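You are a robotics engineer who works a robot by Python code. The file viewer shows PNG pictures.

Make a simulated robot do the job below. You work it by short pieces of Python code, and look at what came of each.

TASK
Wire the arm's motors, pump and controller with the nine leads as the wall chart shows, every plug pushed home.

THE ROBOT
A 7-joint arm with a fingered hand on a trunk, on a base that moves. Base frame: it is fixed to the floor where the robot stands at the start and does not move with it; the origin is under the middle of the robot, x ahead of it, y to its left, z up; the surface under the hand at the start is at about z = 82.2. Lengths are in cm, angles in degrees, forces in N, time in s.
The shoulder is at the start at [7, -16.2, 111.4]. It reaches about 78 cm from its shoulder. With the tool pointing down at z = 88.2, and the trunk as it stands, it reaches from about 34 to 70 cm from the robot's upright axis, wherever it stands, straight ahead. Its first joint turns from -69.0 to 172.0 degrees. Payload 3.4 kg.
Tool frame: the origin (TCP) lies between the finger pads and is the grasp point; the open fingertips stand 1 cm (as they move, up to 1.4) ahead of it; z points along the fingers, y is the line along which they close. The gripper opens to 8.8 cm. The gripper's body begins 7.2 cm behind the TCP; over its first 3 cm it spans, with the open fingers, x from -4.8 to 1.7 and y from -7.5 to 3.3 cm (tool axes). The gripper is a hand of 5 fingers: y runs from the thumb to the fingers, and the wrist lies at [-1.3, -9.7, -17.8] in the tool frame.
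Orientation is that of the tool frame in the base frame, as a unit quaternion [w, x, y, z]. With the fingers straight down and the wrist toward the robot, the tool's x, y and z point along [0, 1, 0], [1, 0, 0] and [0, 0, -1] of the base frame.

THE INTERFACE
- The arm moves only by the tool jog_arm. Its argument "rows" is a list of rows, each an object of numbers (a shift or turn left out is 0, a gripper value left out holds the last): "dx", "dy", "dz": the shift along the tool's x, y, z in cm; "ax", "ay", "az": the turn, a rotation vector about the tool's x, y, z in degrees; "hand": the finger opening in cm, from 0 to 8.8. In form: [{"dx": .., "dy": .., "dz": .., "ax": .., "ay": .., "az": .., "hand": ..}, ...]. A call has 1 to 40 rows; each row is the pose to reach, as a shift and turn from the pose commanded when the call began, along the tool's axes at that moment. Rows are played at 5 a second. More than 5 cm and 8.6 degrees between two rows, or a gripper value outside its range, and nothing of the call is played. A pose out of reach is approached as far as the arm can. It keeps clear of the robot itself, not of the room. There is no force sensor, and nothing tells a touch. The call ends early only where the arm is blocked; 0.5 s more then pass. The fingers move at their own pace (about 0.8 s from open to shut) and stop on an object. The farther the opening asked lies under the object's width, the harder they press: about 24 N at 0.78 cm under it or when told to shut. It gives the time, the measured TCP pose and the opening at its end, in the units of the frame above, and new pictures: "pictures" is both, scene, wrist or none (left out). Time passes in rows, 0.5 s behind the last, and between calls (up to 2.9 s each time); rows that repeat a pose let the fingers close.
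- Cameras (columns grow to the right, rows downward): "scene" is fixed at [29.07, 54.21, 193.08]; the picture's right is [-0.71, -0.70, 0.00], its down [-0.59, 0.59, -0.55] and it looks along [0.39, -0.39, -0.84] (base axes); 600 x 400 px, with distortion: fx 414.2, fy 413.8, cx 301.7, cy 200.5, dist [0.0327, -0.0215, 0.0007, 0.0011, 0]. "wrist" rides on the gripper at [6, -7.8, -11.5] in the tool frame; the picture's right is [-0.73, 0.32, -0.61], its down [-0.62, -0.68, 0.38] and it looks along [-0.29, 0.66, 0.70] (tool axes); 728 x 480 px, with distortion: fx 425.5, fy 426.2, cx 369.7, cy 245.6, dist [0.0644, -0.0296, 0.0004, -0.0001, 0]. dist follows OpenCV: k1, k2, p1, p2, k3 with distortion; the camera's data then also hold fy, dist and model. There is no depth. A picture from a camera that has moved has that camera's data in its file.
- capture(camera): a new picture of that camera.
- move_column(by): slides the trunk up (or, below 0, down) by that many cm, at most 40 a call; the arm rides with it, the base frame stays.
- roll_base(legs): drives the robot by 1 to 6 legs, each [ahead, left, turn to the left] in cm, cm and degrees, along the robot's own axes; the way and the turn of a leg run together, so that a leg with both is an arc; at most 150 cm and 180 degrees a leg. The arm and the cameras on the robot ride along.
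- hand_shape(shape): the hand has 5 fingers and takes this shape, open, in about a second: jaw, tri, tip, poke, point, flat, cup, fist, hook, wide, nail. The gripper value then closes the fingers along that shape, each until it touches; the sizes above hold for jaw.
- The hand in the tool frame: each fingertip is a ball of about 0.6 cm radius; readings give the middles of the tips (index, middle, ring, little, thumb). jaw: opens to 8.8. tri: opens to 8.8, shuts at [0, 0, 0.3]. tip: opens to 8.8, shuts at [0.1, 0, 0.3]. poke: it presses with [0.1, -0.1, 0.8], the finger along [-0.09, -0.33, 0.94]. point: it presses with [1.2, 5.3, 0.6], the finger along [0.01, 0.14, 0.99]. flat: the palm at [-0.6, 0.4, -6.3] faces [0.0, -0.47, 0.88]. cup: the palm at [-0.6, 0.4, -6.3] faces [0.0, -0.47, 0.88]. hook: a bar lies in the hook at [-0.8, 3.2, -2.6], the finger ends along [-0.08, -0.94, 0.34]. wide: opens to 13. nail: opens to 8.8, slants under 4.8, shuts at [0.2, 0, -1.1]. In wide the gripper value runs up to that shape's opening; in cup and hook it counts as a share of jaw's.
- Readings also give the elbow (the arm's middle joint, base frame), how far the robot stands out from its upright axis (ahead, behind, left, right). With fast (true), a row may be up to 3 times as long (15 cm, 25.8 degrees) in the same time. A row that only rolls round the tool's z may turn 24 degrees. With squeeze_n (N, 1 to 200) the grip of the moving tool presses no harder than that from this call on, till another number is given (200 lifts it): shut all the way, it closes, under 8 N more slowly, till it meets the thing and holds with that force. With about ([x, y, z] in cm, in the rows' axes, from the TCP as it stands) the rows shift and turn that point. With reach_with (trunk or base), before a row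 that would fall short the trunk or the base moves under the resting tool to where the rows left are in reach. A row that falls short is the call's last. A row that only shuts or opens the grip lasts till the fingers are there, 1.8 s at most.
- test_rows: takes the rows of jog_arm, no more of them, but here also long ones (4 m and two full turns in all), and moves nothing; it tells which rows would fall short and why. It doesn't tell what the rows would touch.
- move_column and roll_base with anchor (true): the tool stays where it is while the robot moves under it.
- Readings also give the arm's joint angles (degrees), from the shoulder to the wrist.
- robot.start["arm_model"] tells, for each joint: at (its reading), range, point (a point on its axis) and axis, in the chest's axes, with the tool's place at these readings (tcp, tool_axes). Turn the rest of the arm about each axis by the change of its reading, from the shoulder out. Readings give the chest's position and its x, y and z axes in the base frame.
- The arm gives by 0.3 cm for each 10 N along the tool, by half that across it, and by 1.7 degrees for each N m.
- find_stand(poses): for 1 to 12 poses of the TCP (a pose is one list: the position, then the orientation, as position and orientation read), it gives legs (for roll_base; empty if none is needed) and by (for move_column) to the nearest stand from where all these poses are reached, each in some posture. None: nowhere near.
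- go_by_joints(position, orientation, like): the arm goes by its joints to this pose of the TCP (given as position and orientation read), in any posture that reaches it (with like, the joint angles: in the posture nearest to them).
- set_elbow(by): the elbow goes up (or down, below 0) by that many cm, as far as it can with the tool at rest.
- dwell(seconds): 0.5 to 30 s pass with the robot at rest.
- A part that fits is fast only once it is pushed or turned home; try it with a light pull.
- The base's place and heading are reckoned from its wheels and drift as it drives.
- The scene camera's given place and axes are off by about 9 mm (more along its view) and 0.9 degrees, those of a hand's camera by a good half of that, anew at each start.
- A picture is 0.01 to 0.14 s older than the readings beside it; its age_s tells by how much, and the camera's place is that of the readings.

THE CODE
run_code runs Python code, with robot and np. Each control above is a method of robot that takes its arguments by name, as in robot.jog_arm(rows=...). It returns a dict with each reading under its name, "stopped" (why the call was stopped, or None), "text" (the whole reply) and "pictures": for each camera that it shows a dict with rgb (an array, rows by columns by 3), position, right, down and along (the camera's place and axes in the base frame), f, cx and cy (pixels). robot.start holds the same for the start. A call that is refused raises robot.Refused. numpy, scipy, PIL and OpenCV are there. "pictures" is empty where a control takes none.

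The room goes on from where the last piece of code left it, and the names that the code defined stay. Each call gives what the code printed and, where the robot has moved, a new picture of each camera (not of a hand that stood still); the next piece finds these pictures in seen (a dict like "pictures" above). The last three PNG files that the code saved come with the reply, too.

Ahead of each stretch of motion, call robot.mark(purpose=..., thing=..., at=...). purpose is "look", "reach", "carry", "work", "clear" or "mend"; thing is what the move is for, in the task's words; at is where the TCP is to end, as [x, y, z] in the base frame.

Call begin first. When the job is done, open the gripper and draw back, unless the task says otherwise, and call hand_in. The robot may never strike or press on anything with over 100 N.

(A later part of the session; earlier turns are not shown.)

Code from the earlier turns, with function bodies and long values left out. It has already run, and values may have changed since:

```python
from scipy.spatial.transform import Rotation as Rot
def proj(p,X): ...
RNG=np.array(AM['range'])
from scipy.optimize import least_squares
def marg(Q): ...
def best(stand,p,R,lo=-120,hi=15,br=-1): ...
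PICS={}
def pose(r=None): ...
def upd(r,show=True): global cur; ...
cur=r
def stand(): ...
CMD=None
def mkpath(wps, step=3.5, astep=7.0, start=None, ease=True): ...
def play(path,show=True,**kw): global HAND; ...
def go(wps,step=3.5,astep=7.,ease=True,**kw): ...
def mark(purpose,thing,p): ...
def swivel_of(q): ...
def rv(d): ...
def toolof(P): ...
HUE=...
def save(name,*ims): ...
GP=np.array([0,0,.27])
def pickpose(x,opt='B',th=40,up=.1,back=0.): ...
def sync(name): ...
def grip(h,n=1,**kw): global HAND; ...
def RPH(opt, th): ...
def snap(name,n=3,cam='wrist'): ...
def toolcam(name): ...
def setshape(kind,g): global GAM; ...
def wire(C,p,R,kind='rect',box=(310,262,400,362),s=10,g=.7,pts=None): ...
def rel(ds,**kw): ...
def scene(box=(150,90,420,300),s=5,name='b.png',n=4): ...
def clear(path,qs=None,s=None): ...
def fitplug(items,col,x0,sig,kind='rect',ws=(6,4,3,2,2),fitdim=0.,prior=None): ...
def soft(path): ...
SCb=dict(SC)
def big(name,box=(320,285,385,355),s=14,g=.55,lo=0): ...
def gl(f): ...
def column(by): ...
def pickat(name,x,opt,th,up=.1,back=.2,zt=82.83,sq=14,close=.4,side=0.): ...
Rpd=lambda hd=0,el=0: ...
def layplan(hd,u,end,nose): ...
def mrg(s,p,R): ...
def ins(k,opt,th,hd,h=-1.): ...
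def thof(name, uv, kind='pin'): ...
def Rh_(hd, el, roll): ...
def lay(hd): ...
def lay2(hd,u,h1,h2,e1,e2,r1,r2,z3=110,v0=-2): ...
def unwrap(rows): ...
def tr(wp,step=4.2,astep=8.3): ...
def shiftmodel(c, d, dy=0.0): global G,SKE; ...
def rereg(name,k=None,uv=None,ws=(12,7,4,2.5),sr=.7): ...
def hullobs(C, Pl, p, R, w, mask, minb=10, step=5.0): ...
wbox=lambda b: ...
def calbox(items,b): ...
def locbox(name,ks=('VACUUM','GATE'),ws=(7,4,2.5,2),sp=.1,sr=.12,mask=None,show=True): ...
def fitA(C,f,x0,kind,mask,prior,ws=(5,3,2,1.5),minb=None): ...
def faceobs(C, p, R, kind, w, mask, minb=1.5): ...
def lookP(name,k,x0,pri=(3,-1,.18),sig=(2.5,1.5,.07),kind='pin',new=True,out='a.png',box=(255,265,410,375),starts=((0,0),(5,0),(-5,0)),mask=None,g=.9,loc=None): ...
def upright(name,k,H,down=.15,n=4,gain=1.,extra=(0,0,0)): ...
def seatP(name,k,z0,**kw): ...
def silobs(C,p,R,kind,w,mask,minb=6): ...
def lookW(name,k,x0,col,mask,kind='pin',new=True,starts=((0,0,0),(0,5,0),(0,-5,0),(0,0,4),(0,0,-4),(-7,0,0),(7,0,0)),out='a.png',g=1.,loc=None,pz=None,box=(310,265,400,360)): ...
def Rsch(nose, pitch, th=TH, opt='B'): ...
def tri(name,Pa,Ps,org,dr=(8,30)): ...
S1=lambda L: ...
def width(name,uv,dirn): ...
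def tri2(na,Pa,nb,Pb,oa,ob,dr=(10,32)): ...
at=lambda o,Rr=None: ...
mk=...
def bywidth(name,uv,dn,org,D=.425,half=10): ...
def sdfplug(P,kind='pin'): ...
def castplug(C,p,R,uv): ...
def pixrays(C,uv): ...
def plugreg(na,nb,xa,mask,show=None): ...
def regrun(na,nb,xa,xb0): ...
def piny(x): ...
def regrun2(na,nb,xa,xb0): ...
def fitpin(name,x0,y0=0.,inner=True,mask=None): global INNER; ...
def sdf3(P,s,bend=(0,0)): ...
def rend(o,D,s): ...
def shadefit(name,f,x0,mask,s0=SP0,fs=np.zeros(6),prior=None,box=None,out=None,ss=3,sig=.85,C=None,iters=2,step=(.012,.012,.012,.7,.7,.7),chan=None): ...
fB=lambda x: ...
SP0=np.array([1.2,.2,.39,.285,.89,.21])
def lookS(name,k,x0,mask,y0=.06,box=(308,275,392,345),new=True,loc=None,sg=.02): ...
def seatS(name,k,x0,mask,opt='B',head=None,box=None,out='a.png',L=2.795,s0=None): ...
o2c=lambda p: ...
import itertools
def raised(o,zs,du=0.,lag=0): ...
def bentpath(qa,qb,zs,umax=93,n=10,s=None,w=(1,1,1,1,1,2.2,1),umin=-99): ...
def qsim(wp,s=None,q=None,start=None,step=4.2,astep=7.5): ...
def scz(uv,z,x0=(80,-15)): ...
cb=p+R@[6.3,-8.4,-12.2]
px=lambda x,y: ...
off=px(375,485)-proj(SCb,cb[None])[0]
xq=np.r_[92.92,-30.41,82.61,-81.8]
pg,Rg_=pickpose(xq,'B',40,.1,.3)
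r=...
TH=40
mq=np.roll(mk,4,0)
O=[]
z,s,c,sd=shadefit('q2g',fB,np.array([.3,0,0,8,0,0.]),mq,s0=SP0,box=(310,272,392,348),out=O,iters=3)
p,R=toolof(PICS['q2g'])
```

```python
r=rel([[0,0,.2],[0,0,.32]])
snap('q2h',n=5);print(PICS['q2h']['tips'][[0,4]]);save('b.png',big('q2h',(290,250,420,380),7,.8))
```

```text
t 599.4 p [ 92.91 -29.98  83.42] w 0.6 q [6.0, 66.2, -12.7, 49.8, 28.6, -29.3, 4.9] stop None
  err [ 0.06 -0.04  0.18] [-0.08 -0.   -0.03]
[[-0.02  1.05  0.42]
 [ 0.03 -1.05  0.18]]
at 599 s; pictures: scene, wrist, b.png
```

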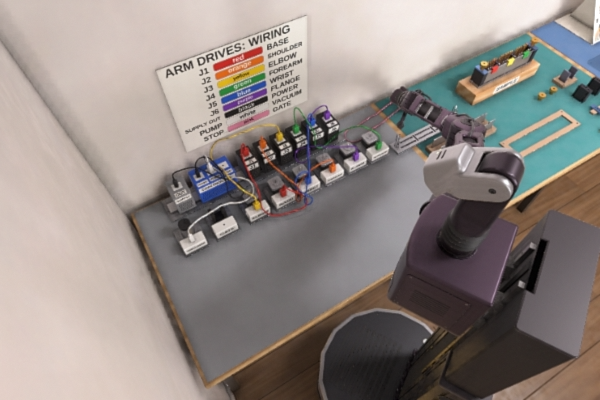

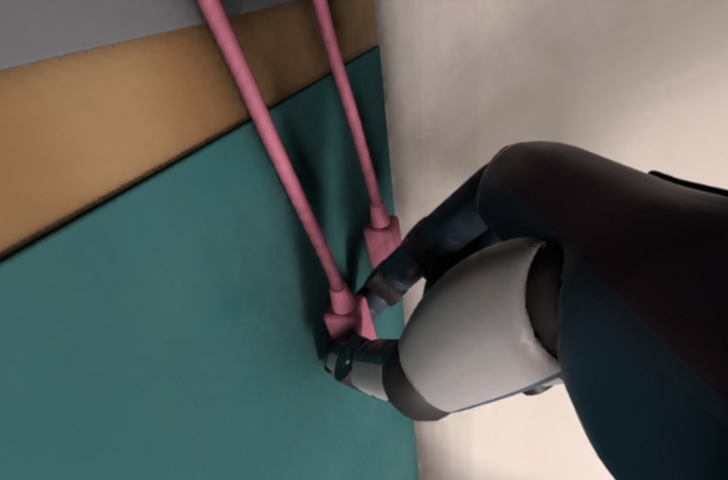

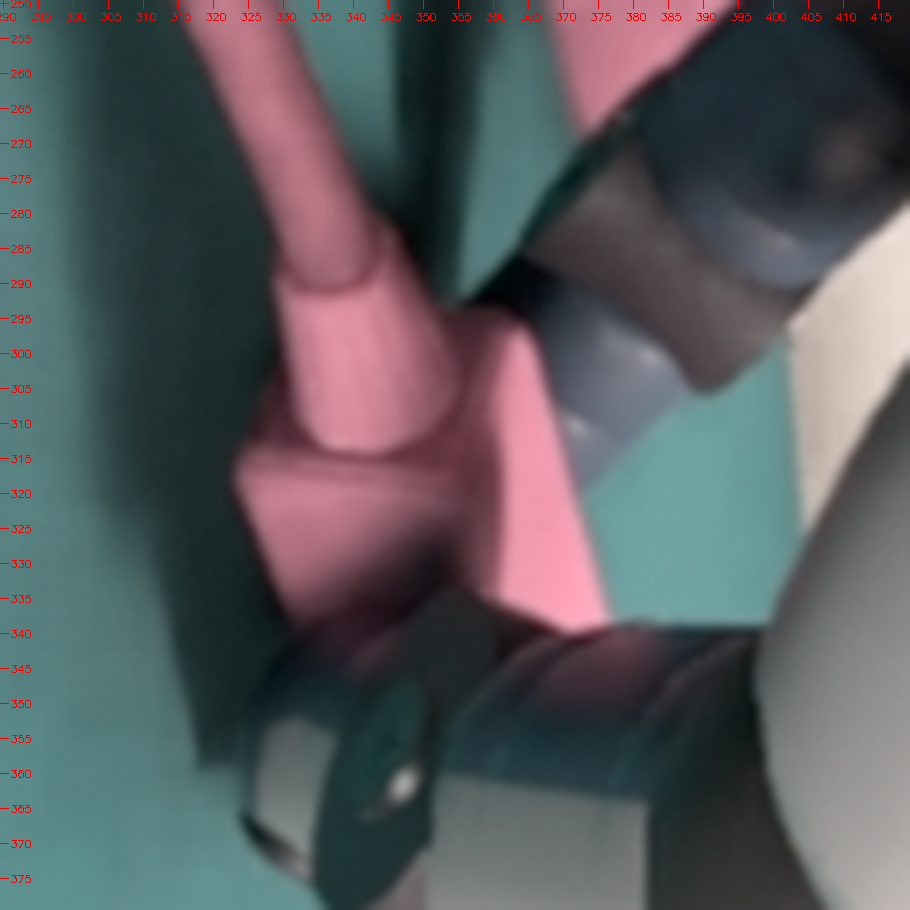

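```python
print(HUE.keys())
if 'pink' not in HUE: HUE['pink']=(240,140,170)
def edgeB(name,x0,col,mask,y0=.05,starts=((0,0,0),(8,0,0),(-8,0,0),(0,4,0),(0,-4,0)),out='b.png',g=.8):
    setshape('pin',0);C=toolcam(name);c=[]
    for r,a,b in starts:
        x=np.array(x0,float);p,R=fB(x);rear=p-R[:,0]*1.395;x[3:]+=[r,a,b];Rq=RPH('B',TH);x[:3]=Rq.T@(rear+(Rq@rv(x[3:]))[:,0]*1.395-GP)
        c.append(fitplug([(C,fB,mask)],col,x,[1,1,1,30,30,30],'pin',ws=(5,3,2,2),prior=lambda x:[(piny(x)[1]-y0)/.05,x[3]/20,x[5]/12,x[4]/40]))
    c.sort(key=lambda a:-a[2][0]/(.3+a[2][1]));print([(a[0].round(2).tolist(),a[2]) for a in c[:3]]);x=c[0][0]
    save(out,wire(C,*fB(x),'pin',pts=c[0][3][0],g=g,box=(305,265,400,360),s=9));return x
xe=edgeB('q2h',[.2,0,0,-8,-2,0],'pink',mk)
O=[];z,s,c,sd=shadefit('q2h',fB,xe,mk,s0=SP0,box=(310,272,392,348),out=O,prior=lambda x:[(piny(x)[1]-.05)/.03]);print(z,c,piny(z));save('a.png',O[0])
```

```text
dict_keys(['purple', 'blue', 'orange', 'green', 'yellow', 'red', 'pink'])
[([0.0, -0.06, -0.12, -4.81, -0.62, -0.47], (92, 0.116)), ([0.0, -0.06, -0.13, -4.79, -0.62, -0.48], (91, 0.122)), ([0.03, -0.06, -0.13, -4.75, -1.03, -1.08], (90, 0.127))]
[ 0.02 -0.09 -0.14 -3.21 -0.53 -2.07] 0.5765936733991094 [-0.01  0.09  0.08]
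at 599 s; pictures: b.png, a.png
```

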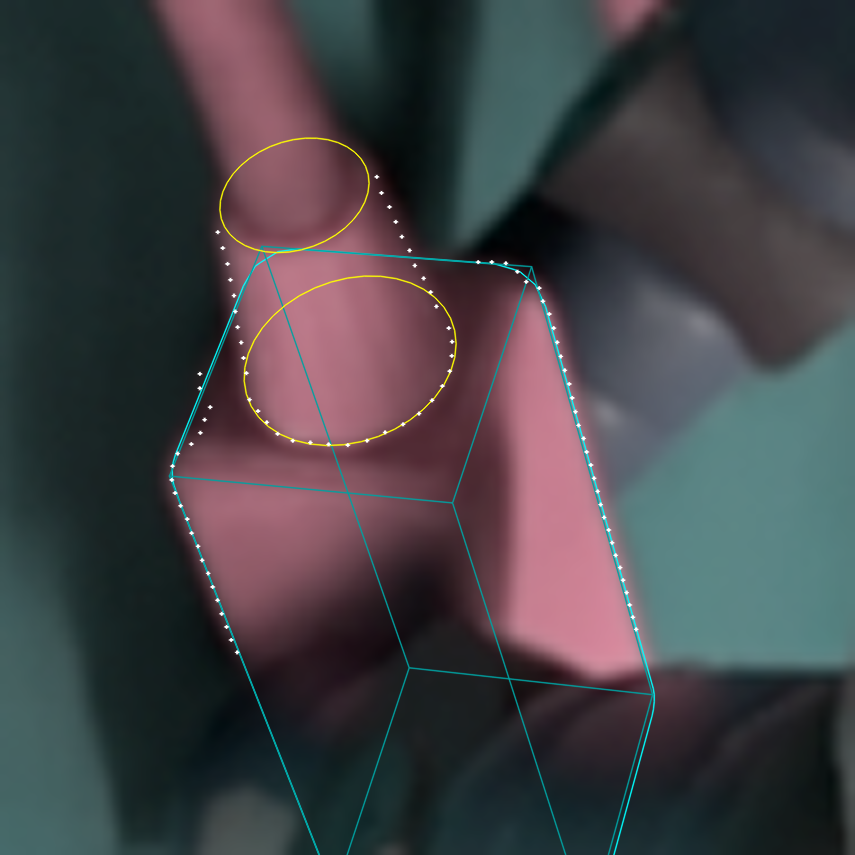

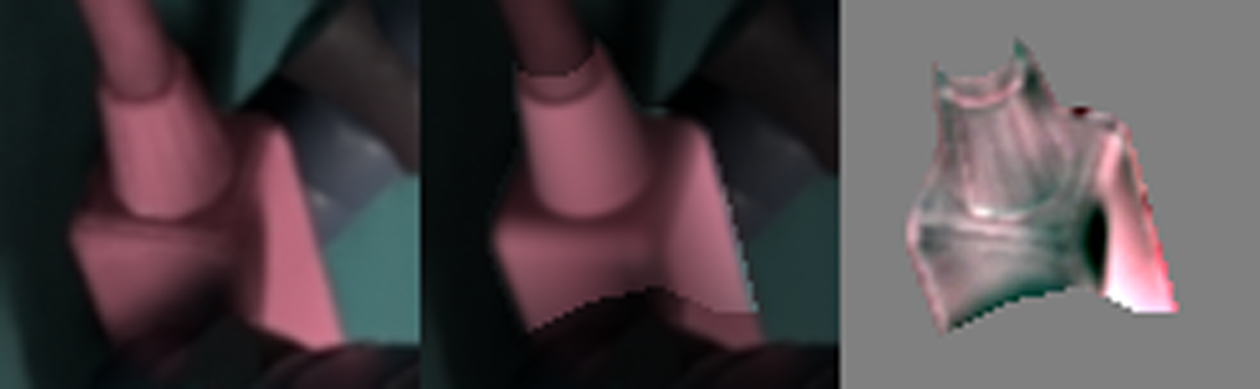

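```python
XP1=z.copy();p,R=CMD;s=stand()
wpa=[(p+[0,0,2.5],R),(np.array([93,-30.5,92.]),Rsch(-86,8,40)),(np.array([93,-30,103.]),Rsch(-98,25,40)),(np.array([93,-29,114.]),Rsch(-120,48,40))]
r=qsim(wpa,step=3,astep=6);print({k:v for k,v in r.items() if k not in('o','path')});clear(r['path'],r['o']);print(tr(wpa,3,6))
s2=(s[0],s[1],s[2],139);st=(wpa[-1][0]+[0,0,139-s[3]],wpa[-1][1])
for pe_,N,pt in(((90,-24,163),-185,105),((90,-24,163),-175,115),((86,-20,165),-175,110),((82,-14,165),-170,110)):
    wpb=[(np.array([93,-28,146.]),Rsch(-155,80,40)),(np.array(pe_,float),Rsch(N,pt,40))]
    r2=qsim(wpb,s=s2,q=r['q'],start=st,step=3,astep=6);print(pe_,N,pt,{k:v for k,v in r2.items() if k not in('o','path')})
```

```text
{'n': 14, 'err': np.float64(5.033331475608758e-13), 'm': np.float64(0.6011414211271529), 'jump': np.float64(9.942497831692837), 'q': array([ 77.32,  79.15, -26.55,  40.24,  48.26, -80.4 ,   8.99]), 'sw': np.float64(-40.06899189970867)}
clear: {'pinsL': (0.5, 'cam', 0)}
(14, 'every row is in reach')
(90, -24, 163) -185 105 {'n': 17, 'err': np.float64(3.9902494490181653), 'm': np.float64(0.0), 'jump': np.float64(30.57006831523377), 'q': array([ 152.81,   72.51, -102.15,   60.29,   30.26,  -81.  ,  104.59]), 'sw': np.float64(-49.97795005751332)}
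(90, -24, 163) -175 115 {'n': 17, 'err': np.float64(0.20539502384464506), 'm': np.float64(0.0), 'jump': np.float64(30.51498415741689), 'q': array([ 169.99,   83.83, -113.89,   80.18,   33.85,  -81.  ,  107.69]), 'sw': np.float64(-42.7947730812877)}
(86, -20, 165) -175 110 {'n': 17, 'err': np.float64(5.819715042199913), 'm': np.float64(0.0), 'jump': np.float64(25.852876902106246), 'q': array([151.89,  82.24, -97.41,  81.92,  31.55, -81.  , 108.49]), 'sw': np.float64(-45.53699326009971)}
(82, -14, 165) -170 110 {'n': 19, 'err': np.float64(8.348121061406031), 'm': np.float64(0.0), 'jump': np.float64(33.18126784931174), 'q': array([146.92,  89.75, -93.77, 100.32,  33.18, -81.  , 114.93]), 'sw': np.float64(-46.89403586093317)}
at 599 s; pictures: scene, wrist
```

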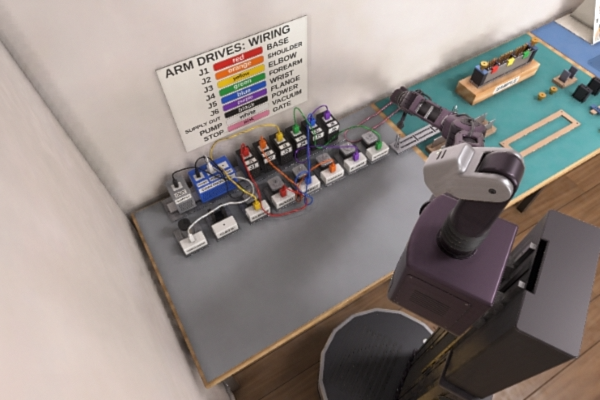

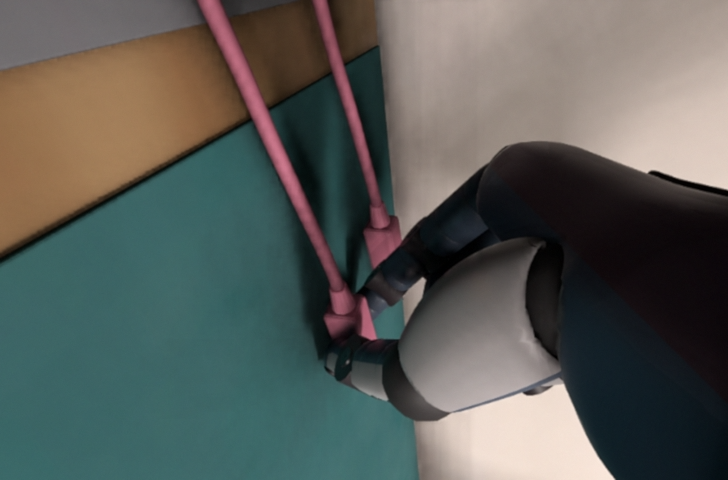

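```python
Ns=(-83,-100,-120,-140,-160,-180,-200,-220)
for pos in((93,-30,107),(93,-29,120),(92,-28,135),(90,-25,150),(86,-20,164)):
    print(pos,Ns)
    for pt in(0,30,60,90,110,130,150): print('  ',pt,[int(round(best(s2,np.array(pos,float),Rsch(N,pt,40),lo=-100,hi=5)[0])) for N in Ns])
```

```text
(93, -30, 107) (-83, -100, -120, -140, -160, -180, -200, -220)
   0 [49, 35, 22, -99, -99, -99, -99, -99]
   30 [-99, 30, 34, 20, -99, -99, -99, -99]
   60 [-99, -99, -99, 40, 39, 26, 18, -99]
   90 [-99, -99, -99, 27, 54, 40, 31, 19]
   110 [-99, -99, -99, -99, 46, 56, 34, 7]
   130 [-99, -99, -99, -99, -99, 41, 26, -99]
   150 [-99, -99, -99, -99, -99, -99, -99, -99]
(93, -29, 120) (-83, -100, -120, -140, -160, -180, -200, -220)
   0 [29, 22, 9, -99, -99, -99, -99, -99]
   30 [31, 29, 23, 15, 7, -99, -99, -99]
   60 [-99, -99, 33, 27, 21, 12, 0, -99]
   90 [-99, -99, -99, 40, 35, 22, 11, 2]
   110 [-99, -99, -99, 46, 50, 37, 31, 17]
   130 [-99, -99, -99, 38, 62, 53, 28, 5]
   150 [-99, -99, -99, -99, 46, 47, 29, 22]
(92, -28, 135) (-83, -100, -120, -140, -160, -180, -200, -220)
   0 [7, 3, -1, -99, -99, -99, -99, -99]
   30 [9, 7, 4, 1, -99, -99, -99, -99]
   60 [-99, -99, 7, 4, -4, -6, -11, -99]
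   90 [-99, -99, 13, 20, 17, 6, -7, -11]
   110 [-99, -99, 17, 33, 34, 19, 10, 4]
   130 [-99, -99, 12, 44, 49, 35, 32, 20]
   150 [-99, -99, -99, 46, 62, 54, 20, 1]
(90, -25, 150) (-83, -100, -120, -140, -160, -180, -200, -220)
   0 [-3, -5, -9, -99, -99, -99, -99, -99]
   30 [-99, -2, -3, -99, -99, -99, -99, -99]
   60 [-99, -99, 0, -4, -8, -12, -19, -99]
   90 [-99, -99, -1, -3, -6, -16, -19, -21]
   110 [-99, -99, 2, 15, 14, 0, -9, -8]
   130 [-99, -99, 19, 33, 31, 14, 11, 9]
   150 [-99, -99, 30, 49, 47, 35, 33, 25]
(86, -20, 164) (-83, -100, -120, -140, -160, -180, -200, -220)
   0 [-5, -9, -99, -99, -99, -99, -99, -99]
   30 [-99, -99, -99, -99, -99, -99, -99, -99]
   60 [-99, -99, -99, -99, -99, -99, -99, -99]
   90 [-99, -99, -99, -11, -15, -22, -19, -27]
   110 [-99, -99, -6, -5, -9, -19, -21, -16]
   130 [-99, -99, 6, 15, 8, -7, -6, -1]
   150 [-99, 7, 29, 37, 28, 10, 14, 16]
at 599 s; pictures: none, as the robot has not moved
```

```python
Ns=(-120,-100,-83,-60,-40,-20,0)
for pos in((93,-30,107),(93,-29,125),(90,-28,140),(82,-27,154),(72,-26,154)):
    print(pos,Ns)
    for pt in(0,-25,-50,-75): print('  ',pt,[int(round(best(s2,np.array(pos,float),Rsch(N,pt,40),lo=-100,hi=5)[0])) for N in Ns])
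s3=(27.3,42,28,139);Ns=(-20,-40,-60,-83,-100,-120,-140,-160)
for pos in((72,-2,140),(72,5,128),(72,15,116),(72,26,106),(73,36,99),(76,44,95)):
    print(pos,Ns)
    for pt in(-50,-25,0,30,60,90,105): print('  ',pt,[int(round(best(s3,np.array(pos,float),Rsch(N,pt,40),lo=-100,hi=5)[0])) for N in Ns])
```

```text
(93, -30, 107) (-120, -100, -83, -60, -40, -20, 0)
   0 [22, 35, 49, 51, 30, -99, -99]
   -25 [-99, 43, 52, 60, 35, -99, -99]
   -50 [-99, -99, 44, 51, 37, -99, -99]
   -75 [-99, -99, -99, -99, -99, -99, -99]
(93, -29, 125) (-120, -100, -83, -60, -40, -20, 0)
   0 [6, 15, 23, 27, 26, 11, -99]
   -25 [11, 19, 22, 38, 39, 30, -99]
   -50 [16, 37, 48, 54, 47, 12, -99]
   -75 [-99, 44, 56, 57, 36, 19, -99]
(90, -28, 140) (-120, -100, -83, -60, -40, -20, 0)
   0 [-6, -3, -3, 4, 2, -4, -99]
   -25 [-1, 1, 4, 18, 21, 14, -9]
   -50 [13, 22, 23, 33, 41, 32, 9]
   -75 [27, 46, 48, 45, 23, 5, 4]
(82, -27, 154) (-120, -100, -83, -60, -40, -20, 0)
   0 [-19, -24, -23, -23, -23, -25, -99]
   -25 [-14, -18, -20, -8, -5, -11, -28]
   -50 [5, 2, -4, 12, 19, 14, 0]
   -75 [26, 28, 24, 29, 38, 31, 12]
(72, -26, 154) (-120, -100, -83, -60, -40, -20, 0)
   0 [-44, -49, -46, -38, -41, -53, -78]
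   -25 [-25, -36, -28, -14, -9, -12, -25]
   -50 [-3, -13, -15, 4, 12, 9, -1]
   -75 [20, 14, 7, 13, 24, 25, 13]
(72, -2, 140) (-20, -40, -60, -83, -100, -120, -140, -160)
   -50 [21, 18, 7, -3, 2, 5, -1, -13]
   -25 [5, 9, 5, -11, -27, -19, -19, -25]
   0 [-11, -6, -6, -15, -24, -37, -37, -37]
   30 [-35, -25, -18, -18, -19, -25, -33, -44]
   60 [-99, -49, -36, -21, -16, -13, -16, -23]
   90 [-99, -99, -99, -26, -11, -1, 2, 0]
   105 [-99, -99, -99, -30, -8, 5, 12, 10]
(72, 5, 128) (-20, -40, -60, -83, -100, -120, -140, -160)
   -50 [22, 7, -1, 0, 9, 7, -7, -22]
   -25 [17, 8, -1, -16, -13, -14, -20, -30]
   0 [5, 8, 5, -9, -21, -35, -34, -38]
   30 [-12, -5, -2, -4, -9, -15, -26, -35]
   60 [-28, -17, -10, -2, 1, 0, -6, -15]
   90 [-99, -38, -19, -3, 6, 11, 13, 6]
   105 [-99, -99, -27, -4, 8, 17, 20, 6]
(72, 15, 116) (-20, -40, -60, -83, -100, -120, -140, -160)
   -50 [18, 9, 7, 13, 13, -5, -21, -37]
   -25 [10, 0, -99, 2, -1, -14, -26, -39]
   0 [14, 4, -1, -13, -20, -25, -32, -41]
   30 [6, 10, 10, 7, -3, -13, -23, -32]
   60 [-3, 5, 9, 13, 13, 8, -1, -14]
   90 [-24, -8, 5, 14, 19, 18, 6, -99]
   105 [-40, -21, 0, 15, 22, 24, 11, 2]
(72, 26, 106) (-20, -40, -60, -83, -100, -120, -140, -160)
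   -50 [22, 24, 27, 9, -8, -24, -39, -51]
   -25 [13, 10, 12, 3, -9, -24, -37, -49]
   0 [10, 5, 5, -2, -11, -23, -35, -38]
   30 [23, 16, 10, 7, -6, -18, -25, -27]
   60 [25, 24, 24, 17, 11, 6, -8, -17]
   90 [-3, 14, 25, 28, 26, 16, 9, 7]
   105 [-20, -1, 17, 28, 31, 24, 16, 13]
(73, 36, 99) (-20, -40, -60, -83, -100, -120, -140, -160)
   -50 [40, 32, 15, -11, -27, -35, -99, -99]
   -25 [26, 28, 21, -7, -21, -34, -41, -41]
   0 [19, 18, 16, 0, -16, -29, -32, -32]
   30 [28, 23, 20, 2, -5, -14, -21, -22]
   60 [40, 41, 32, 23, 20, 10, -1, -15]
   90 [8, 26, 42, 40, 31, 25, 23, 20]
   105 [-14, 10, 27, 41, 38, 33, 28, 21]
(76, 44, 95) (-20, -40, -60, -83, -100, -120, -140, -160)
   -50 [39, 25, 1, -26, -99, -99, -99, -99]
   -25 [42, 29, 12, -14, -29, -99, -99, -99]
   0 [34, 27, 15, -3, -17, -24, -25, -25]
   30 [41, 37, 20, 8, -2, -11, -14, -16]
   60 [46, 53, 44, 36, 19, 14, 0, -14]
   90 [5, 28, 46, 50, 43, 38, 29, 13]
   105 [-99, 7, 30, 50, 50, 35, 22, 9]
at 599 s; pictures: none, as the robot has not moved
```

```python
def pr_(r): print({k:(np.round(v,1) if k not in('o','path') else None) for k,v in r.items() if k not in('o','path')})
p,R=CMD;s=stand();A_=lambda *a:np.array(a,float)
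wpa=[(p+[0,0,1.5],R),(A_(93,-30.5,90),Rsch(-80,-6,40))]
r=qsim(wpa,step=2.5,astep=6);pr_(r);clear(r['path'],r['o'])
st=(wpa[-1][0]+[0,0,139-s[3]],wpa[-1][1])
wpb=[(A_(93,-29.5,124),Rsch(-68,-36,40)),(A_(91,-28.5,139),Rsch(-52,-58,40)),(A_(87,-28,151),Rsch(-42,-72,40)),(A_(73,-26,154),Rsch(-30,-78,40))]
r2=qsim(wpb,s=s2,q=r['q'],start=st,step=3,astep=6);pr_(r2)
st=(wpb[-1][0]+[0,24,0],wpb[-1][1])
wpc=[(A_(72,-2,141),Rsch(-24,-52,40)),(A_(71,5,128),Rsch(-20,-28,40)),(A_(71,15,116),Rsch(-20,-2,40)),(A_(71,27,106),Rsch(-25,35,40)),(A_(72,38,100),Rsch(-45,70,40)),(A_(74,46,97),Rsch(-90,90,40)),(A_(79,48,94),Rsch(-150,98,40))]
r3=qsim(wpc,s=s3,q=r2['q'],start=st,step=3.5,astep=7);pr_(r3);clear(r3['path'],r3['o'],s3)
for a,b in zip(r3['path'][::3],r3['o'][::3]): print(a[0].round(),b[0].round(),round(swivel_of(b[0])),round(marg(b[0])))
```

```text
{'n': np.int64(4), 'err': np.float64(0.0), 'm': np.float64(48.8), 'jump': np.float64(5.8), 'q': array([ -2. ,  80.1, -19.4,  62.2,  27.3, -32.2,  21. ]), 'sw': np.float64(-104.4)}
clear: {'pinsL': (0.3, 'cam', 0)}
{'n': np.int64(22), 'err': np.float64(0.0), 'm': np.float64(0.0), 'jump': np.float64(31.1), 'q': array([  82.4,  147. ,  -75.6,  111.7, -125.4,  -21.8,  121.8]), 'sw': np.float64(-88.2)}
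{'n': np.int64(44), 'err': np.float64(5.6), 'm': np.float64(0.0), 'jump': np.float64(109.3), 'q': array([ -3.7, -23. ,  16. ,  88.1, -78.2, -27.6, 134.5]), 'sw': np.float64(37.7)}
clear: {}
[ 73.  -2. 152.] [  90.  147.  -76.  113. -153.  -16.  148.] -81 0
[ 72.  -2. 144.] [  81.  147.  -87.  111. -141.  -23.  141.] -97 0
[ 72.  -1. 137.] [  18.  144. -103.  114.  -94.  -76.  121.] -170 3
[ 71.   4. 129.] [  10.  140. -100.  123.  -94.  -71.  119.] -176 7
[ 71.  10. 121.] [  3. 134. -91. 129. -88. -59. 118.] -177 13
[ 71.  17. 114.] [  1. 126. -76. 132. -76. -39. 118.] -167 12
[ 71.  24. 108.] [ -1. 112. -58. 128. -54. -14. 114.] -148 16
[ 71.  31. 104.] [-37. 102. -15. 118. -22.  -1. 103.] -137 26
[ 72.  37. 101.] [-45.  89.   5. 115. 111. -16. -15.] -118 21
[73. 41. 99.] [ -2.  65. -34. 104.  81. -16.  17.] -94 40
[73. 45. 98.] [-13.  44. -15. 105.  45. -22.  49.] -67 39
[74. 46. 97.] [-17.  21.  -2. 106.  25. -28.  57.] -36 38
[76. 47. 96.] [-15.  -2.   9. 104.   6. -27.  59.] -1 21
[77. 48. 95.] [ -9. -22.  21.  99. -10. -19.  59.] 33 1
[78. 48. 94.] [ -6. -23.  17.  91. -68. -23. 122.] 37 0
at 599 s; pictures: none, as the robot has not moved
```

```python
st=(wpa[-1][0]+[0,0,139-s[3]],wpa[-1][1])
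for w in [st]+wpb: print(w[0],[int(best(s2,w[0],w[1],lo=a,hi=a)[0]) for a in range(-105,16,15)],[int(best(s2,w[0],w[1],lo=a,hi=a,br=1)[0]) for a in range(-105,16,15)])
for w in wpc: print(w[0],[int(best(s3,w[0],w[1],lo=a,hi=a)[0]) for a in range(-105,16,15)],[int(best(s3,w[0],w[1],lo=a,hi=a,br=1)[0]) for a in range(-105,16,15)])
for sw in(-60,-40,-20,0):
    qs=best(s2,*st,lo=sw,hi=sw)[1];r2=qsim(wpb,s=s2,q=qs,start=st,step=3,astep=6);pr_(r2)
    r3=qsim(wpc,s=s3,q=r2['q'],start=(wpb[-1][0]+[0,24,0],wpb[-1][1]),step=3.5,astep=7);pr_(r3)
```

```text
[ 93.   -30.5  108.98] [48, 45, 41, 38, 35, 34, 32, 32, 32] [11, 0, -3, 3, 0, -5, -9, -15, -11]
[ 93.  -29.5 124. ] [-23, 13, 33, 36, 36, 35, 34, 33, 32] [-23, -14, -15, -14, -13, -12, -11, -10, -10]
[ 91.  -28.5 139. ] [-46, -20, 4, 25, 43, 44, 37, 30, 23] [-46, -20, -13, -2, 9, 16, 19, 19, 17]
[ 87. -28. 151.] [-53, -36, -16, 5, 26, 45, 35, 25, 15] [-53, -36, -16, 5, 26, 45, 35, 25, 15]
[ 73. -26. 154.] [-46, -33, -19, -6, 8, 23, 28, 15, 1] [-46, -33, -19, -6, 8, 23, 28, 15, 1]
[ 72.  -2. 141.] [-40, -27, -13, 0, 12, 20, 7, -5, -18] [-40, -27, -13, 0, 12, 20, 7, -5, -18]
[ 71.   5. 128.] [-34, -20, -6, 7, 18, 4, -9, -23, -37] [-34, -20, -6, 7, 18, 4, -9, -23, -37]
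[ 71.  15. 116.] [-27, -11, 3, 11, 6, -7, -21, -34, -46] [-27, -11, 3, 11, 6, -7, -21, -34, -46]
[ 71.  27. 106.] [-6, 13, 21, 9, -3, -15, -27, -37, -46] [-6, 13, 21, 9, -3, -15, -27, -37, -46]
[ 72.  38. 100.] [41, 41, 33, 21, 9, -2, -13, -23, -31] [8, 2, 1, 3, 6, -2, -13, -23, -31]
[74. 46. 97.] [3, 27, 38, 38, 38, 38, 28, 18, -90] [25, 12, -12, 6, 22, 21, 8, -2, -90]
[79. 48. 94.] [-15, -14, -11, -7, 0, 8, 17, 23, -90] [-15, -14, -11, -6, 0, 8, 17, 24, -90]
{'n': np.int64(22), 'err': np.float64(0.0), 'm': np.float64(0.1), 'jump': np.float64(19.2), 'q': array([ -37.5,   47.1,  106.5,  111.7,   98.8,  -43.7, -126. ]), 'sw': np.float64(-25.3)}
{'n': np.int64(44), 'err': np.float64(0.0), 'm': np.float64(0.0), 'jump': np.float64(25.1), 'q': array([ -3.7, -23. ,  16. ,  88.1, -78.2, -27.6, 134.5]), 'sw': np.float64(37.7)}
{'n': np.int64(22), 'err': np.float64(0.0), 'm': np.float64(0.0), 'jump': np.float64(17.6), 'q': array([ -37.6,   47.1,  106.5,  111.7,   98.9,  -43.7, -126. ]), 'sw': np.float64(-25.4)}
{'n': np.int64(44), 'err': np.float64(0.0), 'm': np.float64(0.0), 'jump': np.float64(25.1), 'q': array([ -3.7, -23. ,  16. ,  88.1, -78.2, -27.6, 134.5]), 'sw': np.float64(37.7)}
{'n': np.int64(22), 'err': np.float64(0.0), 'm': np.float64(0.1), 'jump': np.float64(17.7), 'q': array([ -37.5,   47.1,  106.5,  111.7,   98.8,  -43.7, -126. ]), 'sw': np.float64(-25.3)}
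{'n': np.int64(44), 'err': np.float64(0.0), 'm': np.float64(0.0), 'jump': np.float64(25.1), 'q': array([ -3.7, -23. ,  16. ,  88.1, -78.2, -27.6, 134.5]), 'sw': np.float64(37.7)}
{'n': np.int64(22), 'err': np.float64(0.0), 'm': np.float64(4.6), 'jump': np.float64(13.0), 'q': array([ -34.6,   47.7,  106.1,  111.7,   97.3,  -46. , -125.6]), 'sw': np.float64(-22.6)}
{'n': np.int64(44), 'err': np.float64(0.0), 'm': np.float64(0.0), 'jump': np.float64(25.1), 'q': array([ -3.7, -23. ,  16. ,  88.1, -78.2, -27.6, 134.5]), 'sw': np.float64(37.7)}
at 599 s; pictures: none, as the robot has not moved
```

```python
for ub in(12,16,20):
  for zc in(139,132):
    s3=(ub,42,28,zc);print(ub,zc,'GATE B',[[int(round(best(s3,*ins('GATE','B',th,hd,-1),lo=-100,hi=0)[0])) for th in(30,40)] for hd in(0,10,20,30)],'STOP',int(best(s3,*ins('STOP','B',36,20,-1),lo=-100,hi=0)[0]))
s3=(16,42,28,139)
for w in wpc: print(w[0],[int(best(s3,w[0],w[1],lo=a,hi=a)[0]) for a in range(-105,16,15)],[int(best(s3,w[0],w[1],lo=a,hi=a,br=1)[0]) for a in range(-105,16,15)])
Ns=(-20,-40,-60,-83,-100,-120,-140,-160)
for pos in((70,0,140),(70,8,126),(70,18,114),(71,28,105),(73,38,99)):
    print(pos,Ns)
    for pt in(-50,-25,0,30,60,90,105): print('  ',pt,[int(round(best(s3,np.array(pos,float),Rsch(N,pt,40),lo=-75,hi=0)[0])) for N in Ns])
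```

```text
12 139 GATE B [[-99, -99], [-99, -99], [-99, -99], [-99, -99]] STOP -99
12 132 GATE B [[-99, -99], [-99, -99], [8, 23], [15, 30]] STOP -99
16 139 GATE B [[-99, -99], [-99, -99], [-99, -99], [-99, 11]] STOP -99
16 132 GATE B [[-99, 2], [3, 17], [12, 23], [23, 28]] STOP -99
20 139 GATE B [[-99, -99], [-99, 6], [14, 10], [16, 21]] STOP -99
20 132 GATE B [[-5, 0], [6, 9], [16, 20], [23, 25]] STOP 31
[ 72.  -2. 141.] [-43, -27, -11, 5, 21, 26, 14, 2, -9] [-43, -27, -11, 5, 21, 26, 14, 2, -9]
[ 71.   5. 128.] [-36, -18, -1, 14, 24, 11, -1, -13, -24] [-36, -18, -1, 14, 24, 11, -1, -13, -24]
[ 71.  15. 116.] [-29, -4, 14, 24, 12, 0, -11, -22, -31] [-29, -4, 14, 24, 12, 0, -11, -22, -31]
[ 71.  27. 106.] [46, 36, 24, 12, 1, -9, -19, -27, -33] [34, 31, 24, 12, 1, -9, -19, -27, -33]
[ 72.  38. 100.] [25, 38, 29, 20, 10, 1, -7, -14, -20] [32, 22, 17, 16, 10, 1, -7, -14, -20]
[74. 46. 97.] [0, 35, 62, 61, 52, 43, 34, 26, 19] [34, -3, 27, 36, 22, 12, 3, -5, -2]
[79. 48. 94.] [6, 3, -5, -2, 5, 13, 20, 22, -90] [-13, -4, 5, 13, 19, 25, 30, 22, -90]
(70, 0, 140) (-20, -40, -60, -83, -100, -120, -140, -160)
   -50 [27, 25, 17, 7, 7, 3, -8, -24]
   -25 [12, 14, 7, -11, -17, -16, -21, -30]
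   0 [-8, -2, -5, -13, -23, -33, -32, -36]
   30 [-29, -29, -18, -15, -20, -26, -36, -41]
   60 [-99, -99, -99, -21, -14, -11, -15, -23]
   90 [-99, -99, -99, -99, -8, 3, 5, 1]
   105 [-99, -99, -99, -99, -4, 12, 15, 13]
(70, 8, 126) (-20, -40, -60, -83, -100, -120, -140, -160)
   -50 [28, 16, 12, 19, 14, 0, -16, -33]
   -25 [27, 16, 11, -5, -8, -14, -24, -36]
   0 [14, 15, 8, -8, -23, -29, -33, -39]
   30 [-4, 2, 5, 3, -4, -15, -28, -39]
   60 [-31, -15, -2, 6, 8, 5, -3, -16]
   90 [-99, -99, -23, 6, 15, 21, 18, 9]
   105 [-99, -99, -99, 1, 17, 27, 26, 15]
(70, 18, 114) (-20, -40, -60, -83, -100, -120, -140, -160)
   -50 [28, 22, 23, 23, 7, -12, -29, -99]
   -25 [21, 14, 14, 9, -3, -17, -30, -42]
   0 [26, 18, 9, -10, -15, -23, -32, -42]
   30 [15, 21, 20, 8, -4, -18, -31, -38]
   60 [-9, 5, 18, 22, 20, 13, -3, -21]
   90 [-99, -21, 2, 27, 30, 29, 18, 6]
   105 [-99, -99, -10, 21, 32, 34, 22, 15]
(71, 28, 105) (-20, -40, -60, -83, -100, -120, -140, -160)
   -50 [40, 38, 29, 11, -7, -24, -99, -99]
   -25 [28, 26, 25, 8, -7, -22, -33, -99]
   0 [28, 24, 11, 1, -9, -20, -31, -40]
   30 [27, 30, 23, 8, -5, -16, -24, -33]
   60 [6, 20, 31, 34, 27, 12, -5, -14]
   90 [-99, -6, 18, 43, 42, 31, 25, 20]
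   105 [-99, -99, 5, 34, 45, 38, 30, 29]
(73, 38, 99) (-20, -40, -60, -83, -100, -120, -140, -160)
   -50 [49, 35, 22, -4, -99, -99, -99, -99]
   -25 [42, 36, 23, 3, -10, -99, -99, -99]
   0 [40, 25, 19, 4, -7, -18, -24, -99]
   30 [37, 35, 25, 8, 0, -9, -18, -27]
   60 [16, 31, 41, 39, 27, 10, 2, -9]
   90 [-99, -99, 30, 58, 51, 42, 32, 21]
   105 [-99, -99, 13, 41, 57, 49, 37, 26]
at 599 s; pictures: none, as the robot has not moved
```

```python
wpa=[(p+[0,0,1.5],R),(A_(93,-30.5,87),Rsch(-88,8,40)),(A_(93,-30.5,93),Rsch(-112,38,40))]
r=qsim(wpa,step=2.5,astep=6);pr_(r);clear(r['path'],r['o']);print(tr(wpa,2.5,6))
st=(wpa[-1][0]+[0,0,139-s[3]],wpa[-1][1])
wpb=[(A_(93,-29.5,120),Rsch(-138,80,40)),(A_(92,-28.5,131),Rsch(-145,103,40)),(A_(89,-28,143),Rsch(-145,120,40)),(A_(77,-26,143),Rsch(-142,122,40))]
r2=qsim(wpb,s=s2,q=r['q'],start=st,step=3,astep=6);pr_(r2)
for a,b in zip(r2['path'][::3],r2['o'][::3]): print(a[0].round(),b[0].round(),round(swivel_of(b[0])),round(marg(b[0])))
s3=(20.5,42,28,132);st=(wpb[-1][0]+[-7,24,-7],wpb[-1][1])
wpc=[(A_(70,3,127),Rsch(-135,115,40)),(A_(70,13,115),Rsch(-128,108,40)),(A_(71,26,104),Rsch(-125,102,40)),(A_(73,39,97),Rsch(-140,100,40)),(A_(79,47,94),Rsch(-155,100,40))]
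r3=qsim(wpc,s=s3,q=r2['q'],start=st,step=3.5,astep=7);pr_(r3);clear(r3['path'],r3['o'],s3)
for a,b in zip(r3['path'][::3],r3['o'][::3]): print(a[0].round(),b[0].round(),round(swivel_of(b[0])),round(marg(b[0])))
```

```text
{'n': np.int64(10), 'err': np.float64(0.0), 'm': np.float64(34.6), 'jump': np.float64(7.9), 'q': array([ 28.8,  77.8, -26.7,  36.6,  77. , -46.2,   4. ]), 'sw': np.float64(-84.4)}
clear: {'pinsL': (0.4, 'cam', 0)}
(10, 'every row is in reach')
{'n': np.int64(23), 'err': np.float64(0.0), 'm': np.float64(2.4), 'jump': np.float64(13.2), 'q': array([ 84.2, 140.4, -80.5, 102.2, 139. , -15.4,  41.7]), 'sw': np.float64(-89.1)}
[ 93. -30. 112.] [ 26.  79. -27.  37.  82. -44.   6.] -88 35
[ 93. -30. 113.] [ 14.  84. -28.  41. 102. -36.  12.] -102 39
[ 93. -30. 116.] [  9.  94. -44.  48. 139. -24.  11.] -124 25
[ 93. -29. 121.] [ 32. 101. -68.  58. 158. -16.  11.] -127 6
[ 92. -29. 130.] [ 54. 110. -79.  72. 160.  -9.  18.] -116 4
[ 90. -28. 140.] [ 59. 118. -72.  77. 154. -11.  30.] -106 10
[ 87. -28. 143.] [ 72. 123. -76.  85. 148. -11.  36.] -97 16
[ 80. -26. 143.] [ 81. 136. -80.  98. 141. -13.  40.] -92 11
{'n': np.int64(22), 'err': np.float64(0.0), 'm': np.float64(0.0), 'jump': np.float64(41.8), 'q': array([ 15.4,  24.2, -39.7,  92. , 142.1,  81. , -22. ]), 'sw': np.float64(-41.1)}
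clear: {}
[ 70.  -1. 134.] [ 87. 141. -84. 105. 136. -15.  42.] -89 6
[ 70.   3. 127.] [ 94. 141. -93. 110. 126. -16.  41.] -88 6
[ 70.   9. 120.] [  94.  139. -107.  117.  115.   -5.   43.] -96 8
[ 70.  16. 112.] [  79.  125. -120.  124.  120.   23.   36.] -120 20
[ 71.  25. 105.] [  77.  102. -132.  126.  132.   48.   23.] -132 15
[72. 34. 99.] [  63.   72. -125.  124.  151.   81.   21.] -129 0
[74. 41. 96.] [  9.  47. -49. 113. 149.  81. -14.] -68 0
[79. 47. 94.] [ 15.  24. -40.  92. 142.  81. -22.] -41 0
at 599 s; pictures: scene, wrist
```

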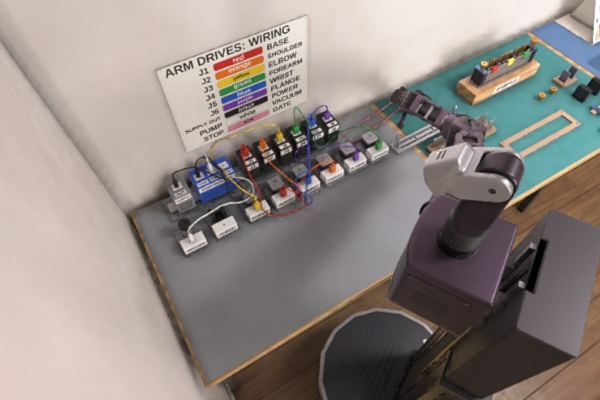

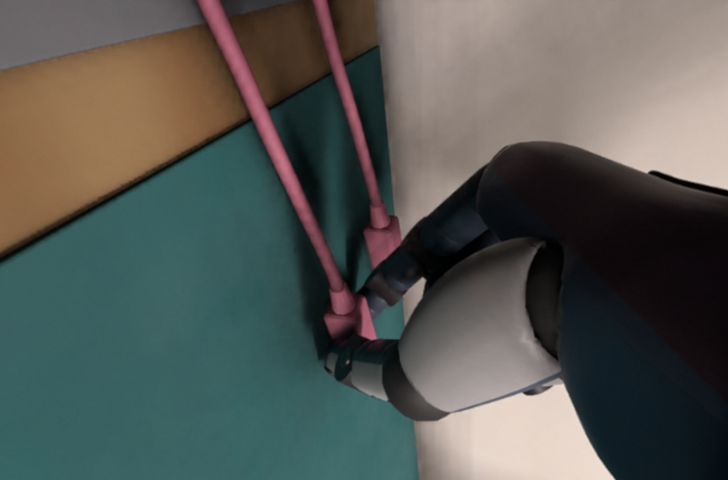

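```python
for w,ss in [((A_(93,-30.5,93),Rsch(-112,38,40)),s)]+[(w,s2) for w in wpb]+[(w,s3) for w in wpc]:
    print(w[0]);
    for a in(-60,-30,0): m,q,_=best(ss,w[0],w[1],lo=a,hi=a);print('    ',a,q.round() if q is not None else None,round(m))
print(RNG.T)
```

```text
[ 93.  -30.5  93. ]
     -60 [ 23.  71.   2.  37.  57. -54.  -0.] 27
     -30 [ 28.  63.  26.  37.  33. -61.  -9.] 20
     0 [ 38.  56.  46.  37.  10. -65. -19.] 16
[ 93.  -29.5 120. ]
     -60 [-22.  70.  48.  57.  73. -48.  38.] 33
     -30 [  2.  61.  53.  57.  53. -62.  30.] 19
     0 [ 23.  54.  62.  57.  32. -72.  17.] 9
[ 92.  -28.5 131. ]
     -60 [-44.  66.  72.  73.  78. -40.  60.] 22
     -30 [-10.  60.  66.  73.  61. -58.  51.] 23
     0 [ 18.  53.  68.  73.  43. -73.  38.] 8
[ 89. -28. 143.]
     -60 [-63.  64.  94.  81.  89. -35.  69.] 3
     -30 [-22.  63.  81.  81.  71. -55.  64.] 26
     0 [ 15.  59.  73.  81.  54. -74.  53.] 7
[ 77. -26. 143.]
     -60 [-68.  43. 102. 102.  99. -37.  68.] -2
     -30 [-38.  48. 101. 102.  82. -62.  68.] 19
     0 [ -5.  51.  97. 102.  67. -86.  61.] -5
[ 70.   3. 127.]
     -60 [-59.  38.  88. 110.  95. -39.  59.] 7
     -30 [-30.  38.  90. 110.  81. -65.  58.] 16
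     0 [ -1.  38.  92. 110.  68. -90.  51.] -9
[ 70.  13. 115.]
     -60 [-48.  30.  66. 121.  76. -37.  59.] 18
     -30 [-23.  21.  73. 121.  71. -63.  49.] 18
     0 [  2.  16.  83. 121.  62. -89.  37.] -8
[ 71.  26. 104.]
     -60 [-39.  28.  32. 126.  27. -31.  87.] 18
     -30 [-23.   9.  45. 126.  46. -48.  51.] 18
     0 [ -3.  -6.  61. 126.  48. -69.  28.] 12
[73. 39. 97.]
     -60 [ -9.  43. -27. 118. -34. -68. 154.] 13
     -30 [-16.  20.  -4. 118. -33. -53. 127.] 26
     0 [-14.  -4.  14. 118. -21. -40.  93.] 19
[79. 47. 94.]
     -60 [ 26.  33. -59.  92. -27. -89. 170.] -8
     -30 [ 11.  18. -30.  92. -44. -75. 151.] 6
     0 [  5.  -1.  -6.  92. -56. -58. 135.] 22
[[ -66.  -23. -147.    2. -164.  -81. -172.]
 [ 170.  147.  147.  144.  164.   81.  172.]]
at 599 s; pictures: none, as the robot has not moved
```

```python
res_=[];s3=(20.5,42,28,132)
for sw0,N1,N2,dp in itertools.product((-80,-30,0),(-150,-170,-185),(-150,-170),(0,10)):
    qs=best(s,p,R,lo=sw0,hi=sw0)[1]
    wpa=[(p+[0,0,1.5],R),(A_(93,-30.5,87),Rsch(-90,8,40)),(A_(93,-30.5,93),Rsch(-83+(N1+83)*.5,40,40))]
    r=qsim(wpa,q=qs,step=2.5,astep=7);st=(wpa[-1][0]+[0,0,139-s[3]],wpa[-1][1])
    wpb=[(A_(93,-29.5,120),Rsch(N1,90+dp,40)),(A_(92,-28.5,131),Rsch(N1,110+dp,40)),(A_(89,-28,143),Rsch((N1+N2)/2,122+dp,40)),(A_(77,-26,143),Rsch(N2,124+dp,40))]
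    r2=qsim(wpb,s=s2,q=r['q'],start=st,step=3.5,astep=7);st=(wpb[-1][0]+[-7,24,-7],wpb[-1][1])
    wpc=[(A_(70,3,127),Rsch(-140,120,40)),(A_(70,13,115),Rsch(-130,110,40)),(A_(71,26,104),Rsch(-130,103,40)),(A_(73,39,97),Rsch(-143,100,40)),(A_(79,47,94),Rsch(-155,100,40))]
    r3=qsim(wpc,s=s3,q=r2['q'],start=st,step=3.5,astep=7);print(sw0,N1,N2,dp,[(round(a['m']),round(a['sw']),round(a['jump'])) for a in(r,r2,r3)],r2['q'].round(),r3['q'].round())
```

```text
-80 -150 -150 0 [(33, -81, 6), (4, -102, 17), (0, -41, 47)] [ 73. 143. -82. 110. 135.   2.  53.] [ 15.  24. -40.  92. 142.  81. -22.]
-80 -150 -150 10 [(33, -81, 6), (0, -91, 34), (0, -41, 49)] [ 87. 142. -87. 110. 143.   4.  42.] [ 15.  24. -40.  92. 142.  81. -22.]
-80 -150 -170 0 [(33, -81, 6), (0, -130, 17), (0, -41, 49)] [ 44. 147. -80. 124. 164.  38.  47.] [ 15.  24. -40.  92. 142.  81. -22.]
-80 -150 -170 10 [(33, -81, 6), (0, -110, 34), (0, -41, 52)] [ 67. 142. -85. 125. 164.  42.  33.] [ 15.  24. -40.  92. 142.  81. -22.]
-80 -170 -150 0 [(31, -83, 6), (0, -97, 18), (0, -51, 14)] [ 78. 143. -82. 110.  53.  -3. 133.] [ 151.  147. -145.  132.   28.  -60.  102.]
-80 -170 -150 10 [(31, -83, 6), (0, -83, 22), (0, -51, 14)] [ 95. 142. -87. 110.  49.  -5. 131.] [ 151.  147. -145.  132.   28.  -60.  102.]
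-80 -170 -170 0 [(31, -83, 6), (0, -76, 18), (0, -51, 14)] [ 98. 139. -81. 124.  27. -45. 148.] [ 150.  147. -143.  133.   30.  -61.  101.]
-80 -170 -170 10 [(31, -83, 6), (0, -61, 22), (0, -51, 14)] [119. 140. -90. 125.  20. -44. 144.] [ 151.  147. -144.  132.   29.  -60.  101.]
-80 -185 -150 0 [(28, -82, 6), (0, -97, 18), (0, -51, 14)] [ 78. 143. -82. 110.  53.  -3. 133.] [ 151.  147. -145.  132.   28.  -60.  102.]
-80 -185 -150 10 [(28, -82, 6), (0, -82, 43), (0, -51, 14)] [ 95. 142. -87. 110.  51.  -6. 129.] [ 151.  147. -145.  132.   28.  -60.  102.]
-80 -185 -170 0 [(28, -82, 6), (0, -78, 18), (0, -51, 13)] [ 97. 139. -81. 124.  26. -44. 150.] [ 150.  147. -143.  133.   30.  -61.  101.]
-80 -185 -170 10 [(28, -82, 6), (0, -61, 43), (0, -51, 14)] [119. 140. -90. 125.  20. -44. 144.] [ 151.  147. -144.  132.   29.  -60.  101.]
-30 -150 -150 0 [(23, -45, 5), (0, -3, 10), (0, 34, 17)] [ -6.  48.  95. 110.  60. -81.  69.] [  8. -23.  20.  92. -66. -34. 118.]
-30 -150 -150 10 [(23, -45, 5), (0, 10, 7), (0, 34, 17)] [  8.  43.  93. 110.  58. -81.  65.] [  8. -23.  20.  92. -66. -34. 118.]
-30 -150 -170 0 [(23, -45, 5), (0, -7, 12), (0, 34, 16)] [ -4.  44.  86. 124.  33. -81.  85.] [  8. -23.  20.  92. -66. -34. 118.]
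-30 -150 -170 10 [(23, -45, 5), (1, 16, 7), (0, 34, 17)] [ 20.  36.  84. 125.  30. -80.  70.] [  8. -23.  20.  92. -66. -34. 118.]
-30 -170 -150 0 [(21, -48, 6), (0, -3, 11), (0, 34, 17)] [ -6.  48.  95. 110.  60. -81.  69.] [  8. -23.  20.  92. -66. -34. 118.]
-30 -170 -150 10 [(21, -48, 6), (0, 10, 9), (0, 34, 17)] [  8.  43.  93. 110.  58. -81.  65.] [  8. -23.  20.  92. -66. -34. 118.]
-30 -170 -170 0 [(21, -48, 6), (0, -7, 12), (0, 34, 16)] [ -4.  44.  86. 124.  33. -81.  85.] [  8. -23.  20.  92. -66. -34. 118.]
-30 -170 -170 10 [(21, -48, 6), (0, 18, 6), (0, 34, 17)] [ 21.  36.  84. 125.  30. -81.  69.] [  8. -23.  20.  92. -66. -34. 118.]
-30 -185 -150 0 [(19, -49, 7), (0, -3, 10), (0, 34, 17)] [ -6.  48.  95. 110.  60. -81.  69.] [  8. -23.  20.  92. -66. -34. 118.]
-30 -185 -150 10 [(19, -49, 7), (0, 10, 10), (0, 34, 17)] [  8.  43.  93. 110.  58. -81.  65.] [  8. -23.  20.  92. -66. -34. 118.]
-30 -185 -170 0 [(19, -49, 7), (0, -7, 12), (0, 34, 16)] [ -4.  44.  86. 124.  33. -81.  85.] [  8. -23.  20.  92. -66. -34. 118.]
-30 -185 -170 10 [(19, -49, 7), (4, 10, 7), (0, 34, 17)] [ 14.  37.  84. 125.  31. -77.  75.] [  8. -23.  20.  92. -66. -34. 118.]
0 -150 -150 0 [(19, -26, 7), (0, -3, 10), (0, 34, 17)] [ -6.  48.  95. 110.  60. -81.  69.] [  8. -23.  20.  92. -66. -34. 118.]
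0 -150 -150 10 [(19, -26, 7), (0, 10, 8), (0, 34, 17)] [  8.  43.  93. 110.  58. -81.  65.] [  8. -23.  20.  92. -66. -34. 118.]
0 -150 -170 0 [(19, -26, 7), (0, -7, 13), (0, 34, 16)] [ -4.  44.  86. 124.  33. -81.  85.] [  8. -23.  20.  92. -66. -34. 118.]
0 -150 -170 10 [(19, -26, 7), (0, 18, 7), (0, 34, 17)] [ 22.  36.  84. 125.  30. -81.  68.] [  8. -23.  20.  92. -66. -34. 118.]
0 -170 -150 0 [(17, -28, 8), (0, -3, 11), (0, 34, 17)] [ -6.  48.  95. 110.  60. -81.  69.] [  8. -23.  20.  92. -66. -34. 118.]
0 -170 -150 10 [(17, -28, 8), (0, 10, 10), (0, 34, 17)] [  8.  43.  93. 110.  58. -81.  65.] [  8. -23.  20.  92. -66. -34. 118.]
0 -170 -170 0 [(17, -28, 8), (0, -7, 15), (0, 34, 16)] [ -4.  44.  86. 124.  33. -81.  85.] [  8. -23.  20.  92. -66. -34. 118.]
0 -170 -170 10 [(17, -28, 8), (0, 18, 6), (0, 34, 17)] [ 22.  36.  84. 125.  30. -81.  68.] [  8. -23.  20.  92. -66. -34. 118.]
0 -185 -150 0 [(16, -31, 8), (0, -3, 12), (0, 34, 17)] [ -6.  48.  95. 110.  60. -81.  69.] [  8. -23.  20.  92. -66. -34. 118.]
0 -185 -150 10 [(16, -31, 8), (0, 10, 9), (0, 34, 17)] [  8.  43.  93. 110.  58. -81.  65.] [  8. -23.  20.  92. -66. -34. 118.]
0 -185 -170 0 [(16, -31, 8), (0, -7, 12), (0, 34, 16)] [ -4.  44.  86. 124.  33. -81.  85.] [  8. -23.  20.  92. -66. -34. 118.]
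0 -185 -170 10 [(16, -31, 8), (2, 14, 6), (0, 34, 17)] [ 18.  37.  84. 125.  31. -79.  72.] [  8. -23.  20.  92. -66. -34. 118.]
at 599 s; pictures: none, as the robot has not moved
```

```python
p,R=CMD
wpa=[(p+[0,0,1.5],R,.2),(A_(93,-30.5,87),Rsch(-88,8,40),.2),(A_(93,-30.5,93),Rsch(-112,38,40),.2)]
mark('carry','pink lead',A_(77,-26,143))
ok=go(wpa,step=2.5,astep=6,squeeze_n=22)
if ok: column(139-stand()[3])
snap('q3',n=3);scene((330,50,470,190),7,'a.png');print(swivel_of(np.array(cur['joint angles'])),cur['elbow'],PICS['q3']['tips'][[0,4]])
```

```text
t 601.8 p [ 93.14 -30.51  93.02] w 0.55 q [20.8, 73.4, -3.1, 38.9, 62.2, -52.0, 2.8] stop None
  err [ 0.14 -0.01  0.02] [-0.04  0.03  0.3 ]
t 605.0 p [ 93.19 -30.47 111.81] w 0.55 q [21.5, 73.0, -3.0, 38.3, 61.7, -52.1, 2.3] stop None
  stand [ 27.49  18.13  27.8  138.98] err [ 0.19  0.03 -0.15]
-66.987493011611 [54.36, -30.17, 131.4] [[-0.02  1.05  0.42]
 [ 0.03 -1.05  0.18]]
at 606 s; pictures: scene, wrist, a.png
```

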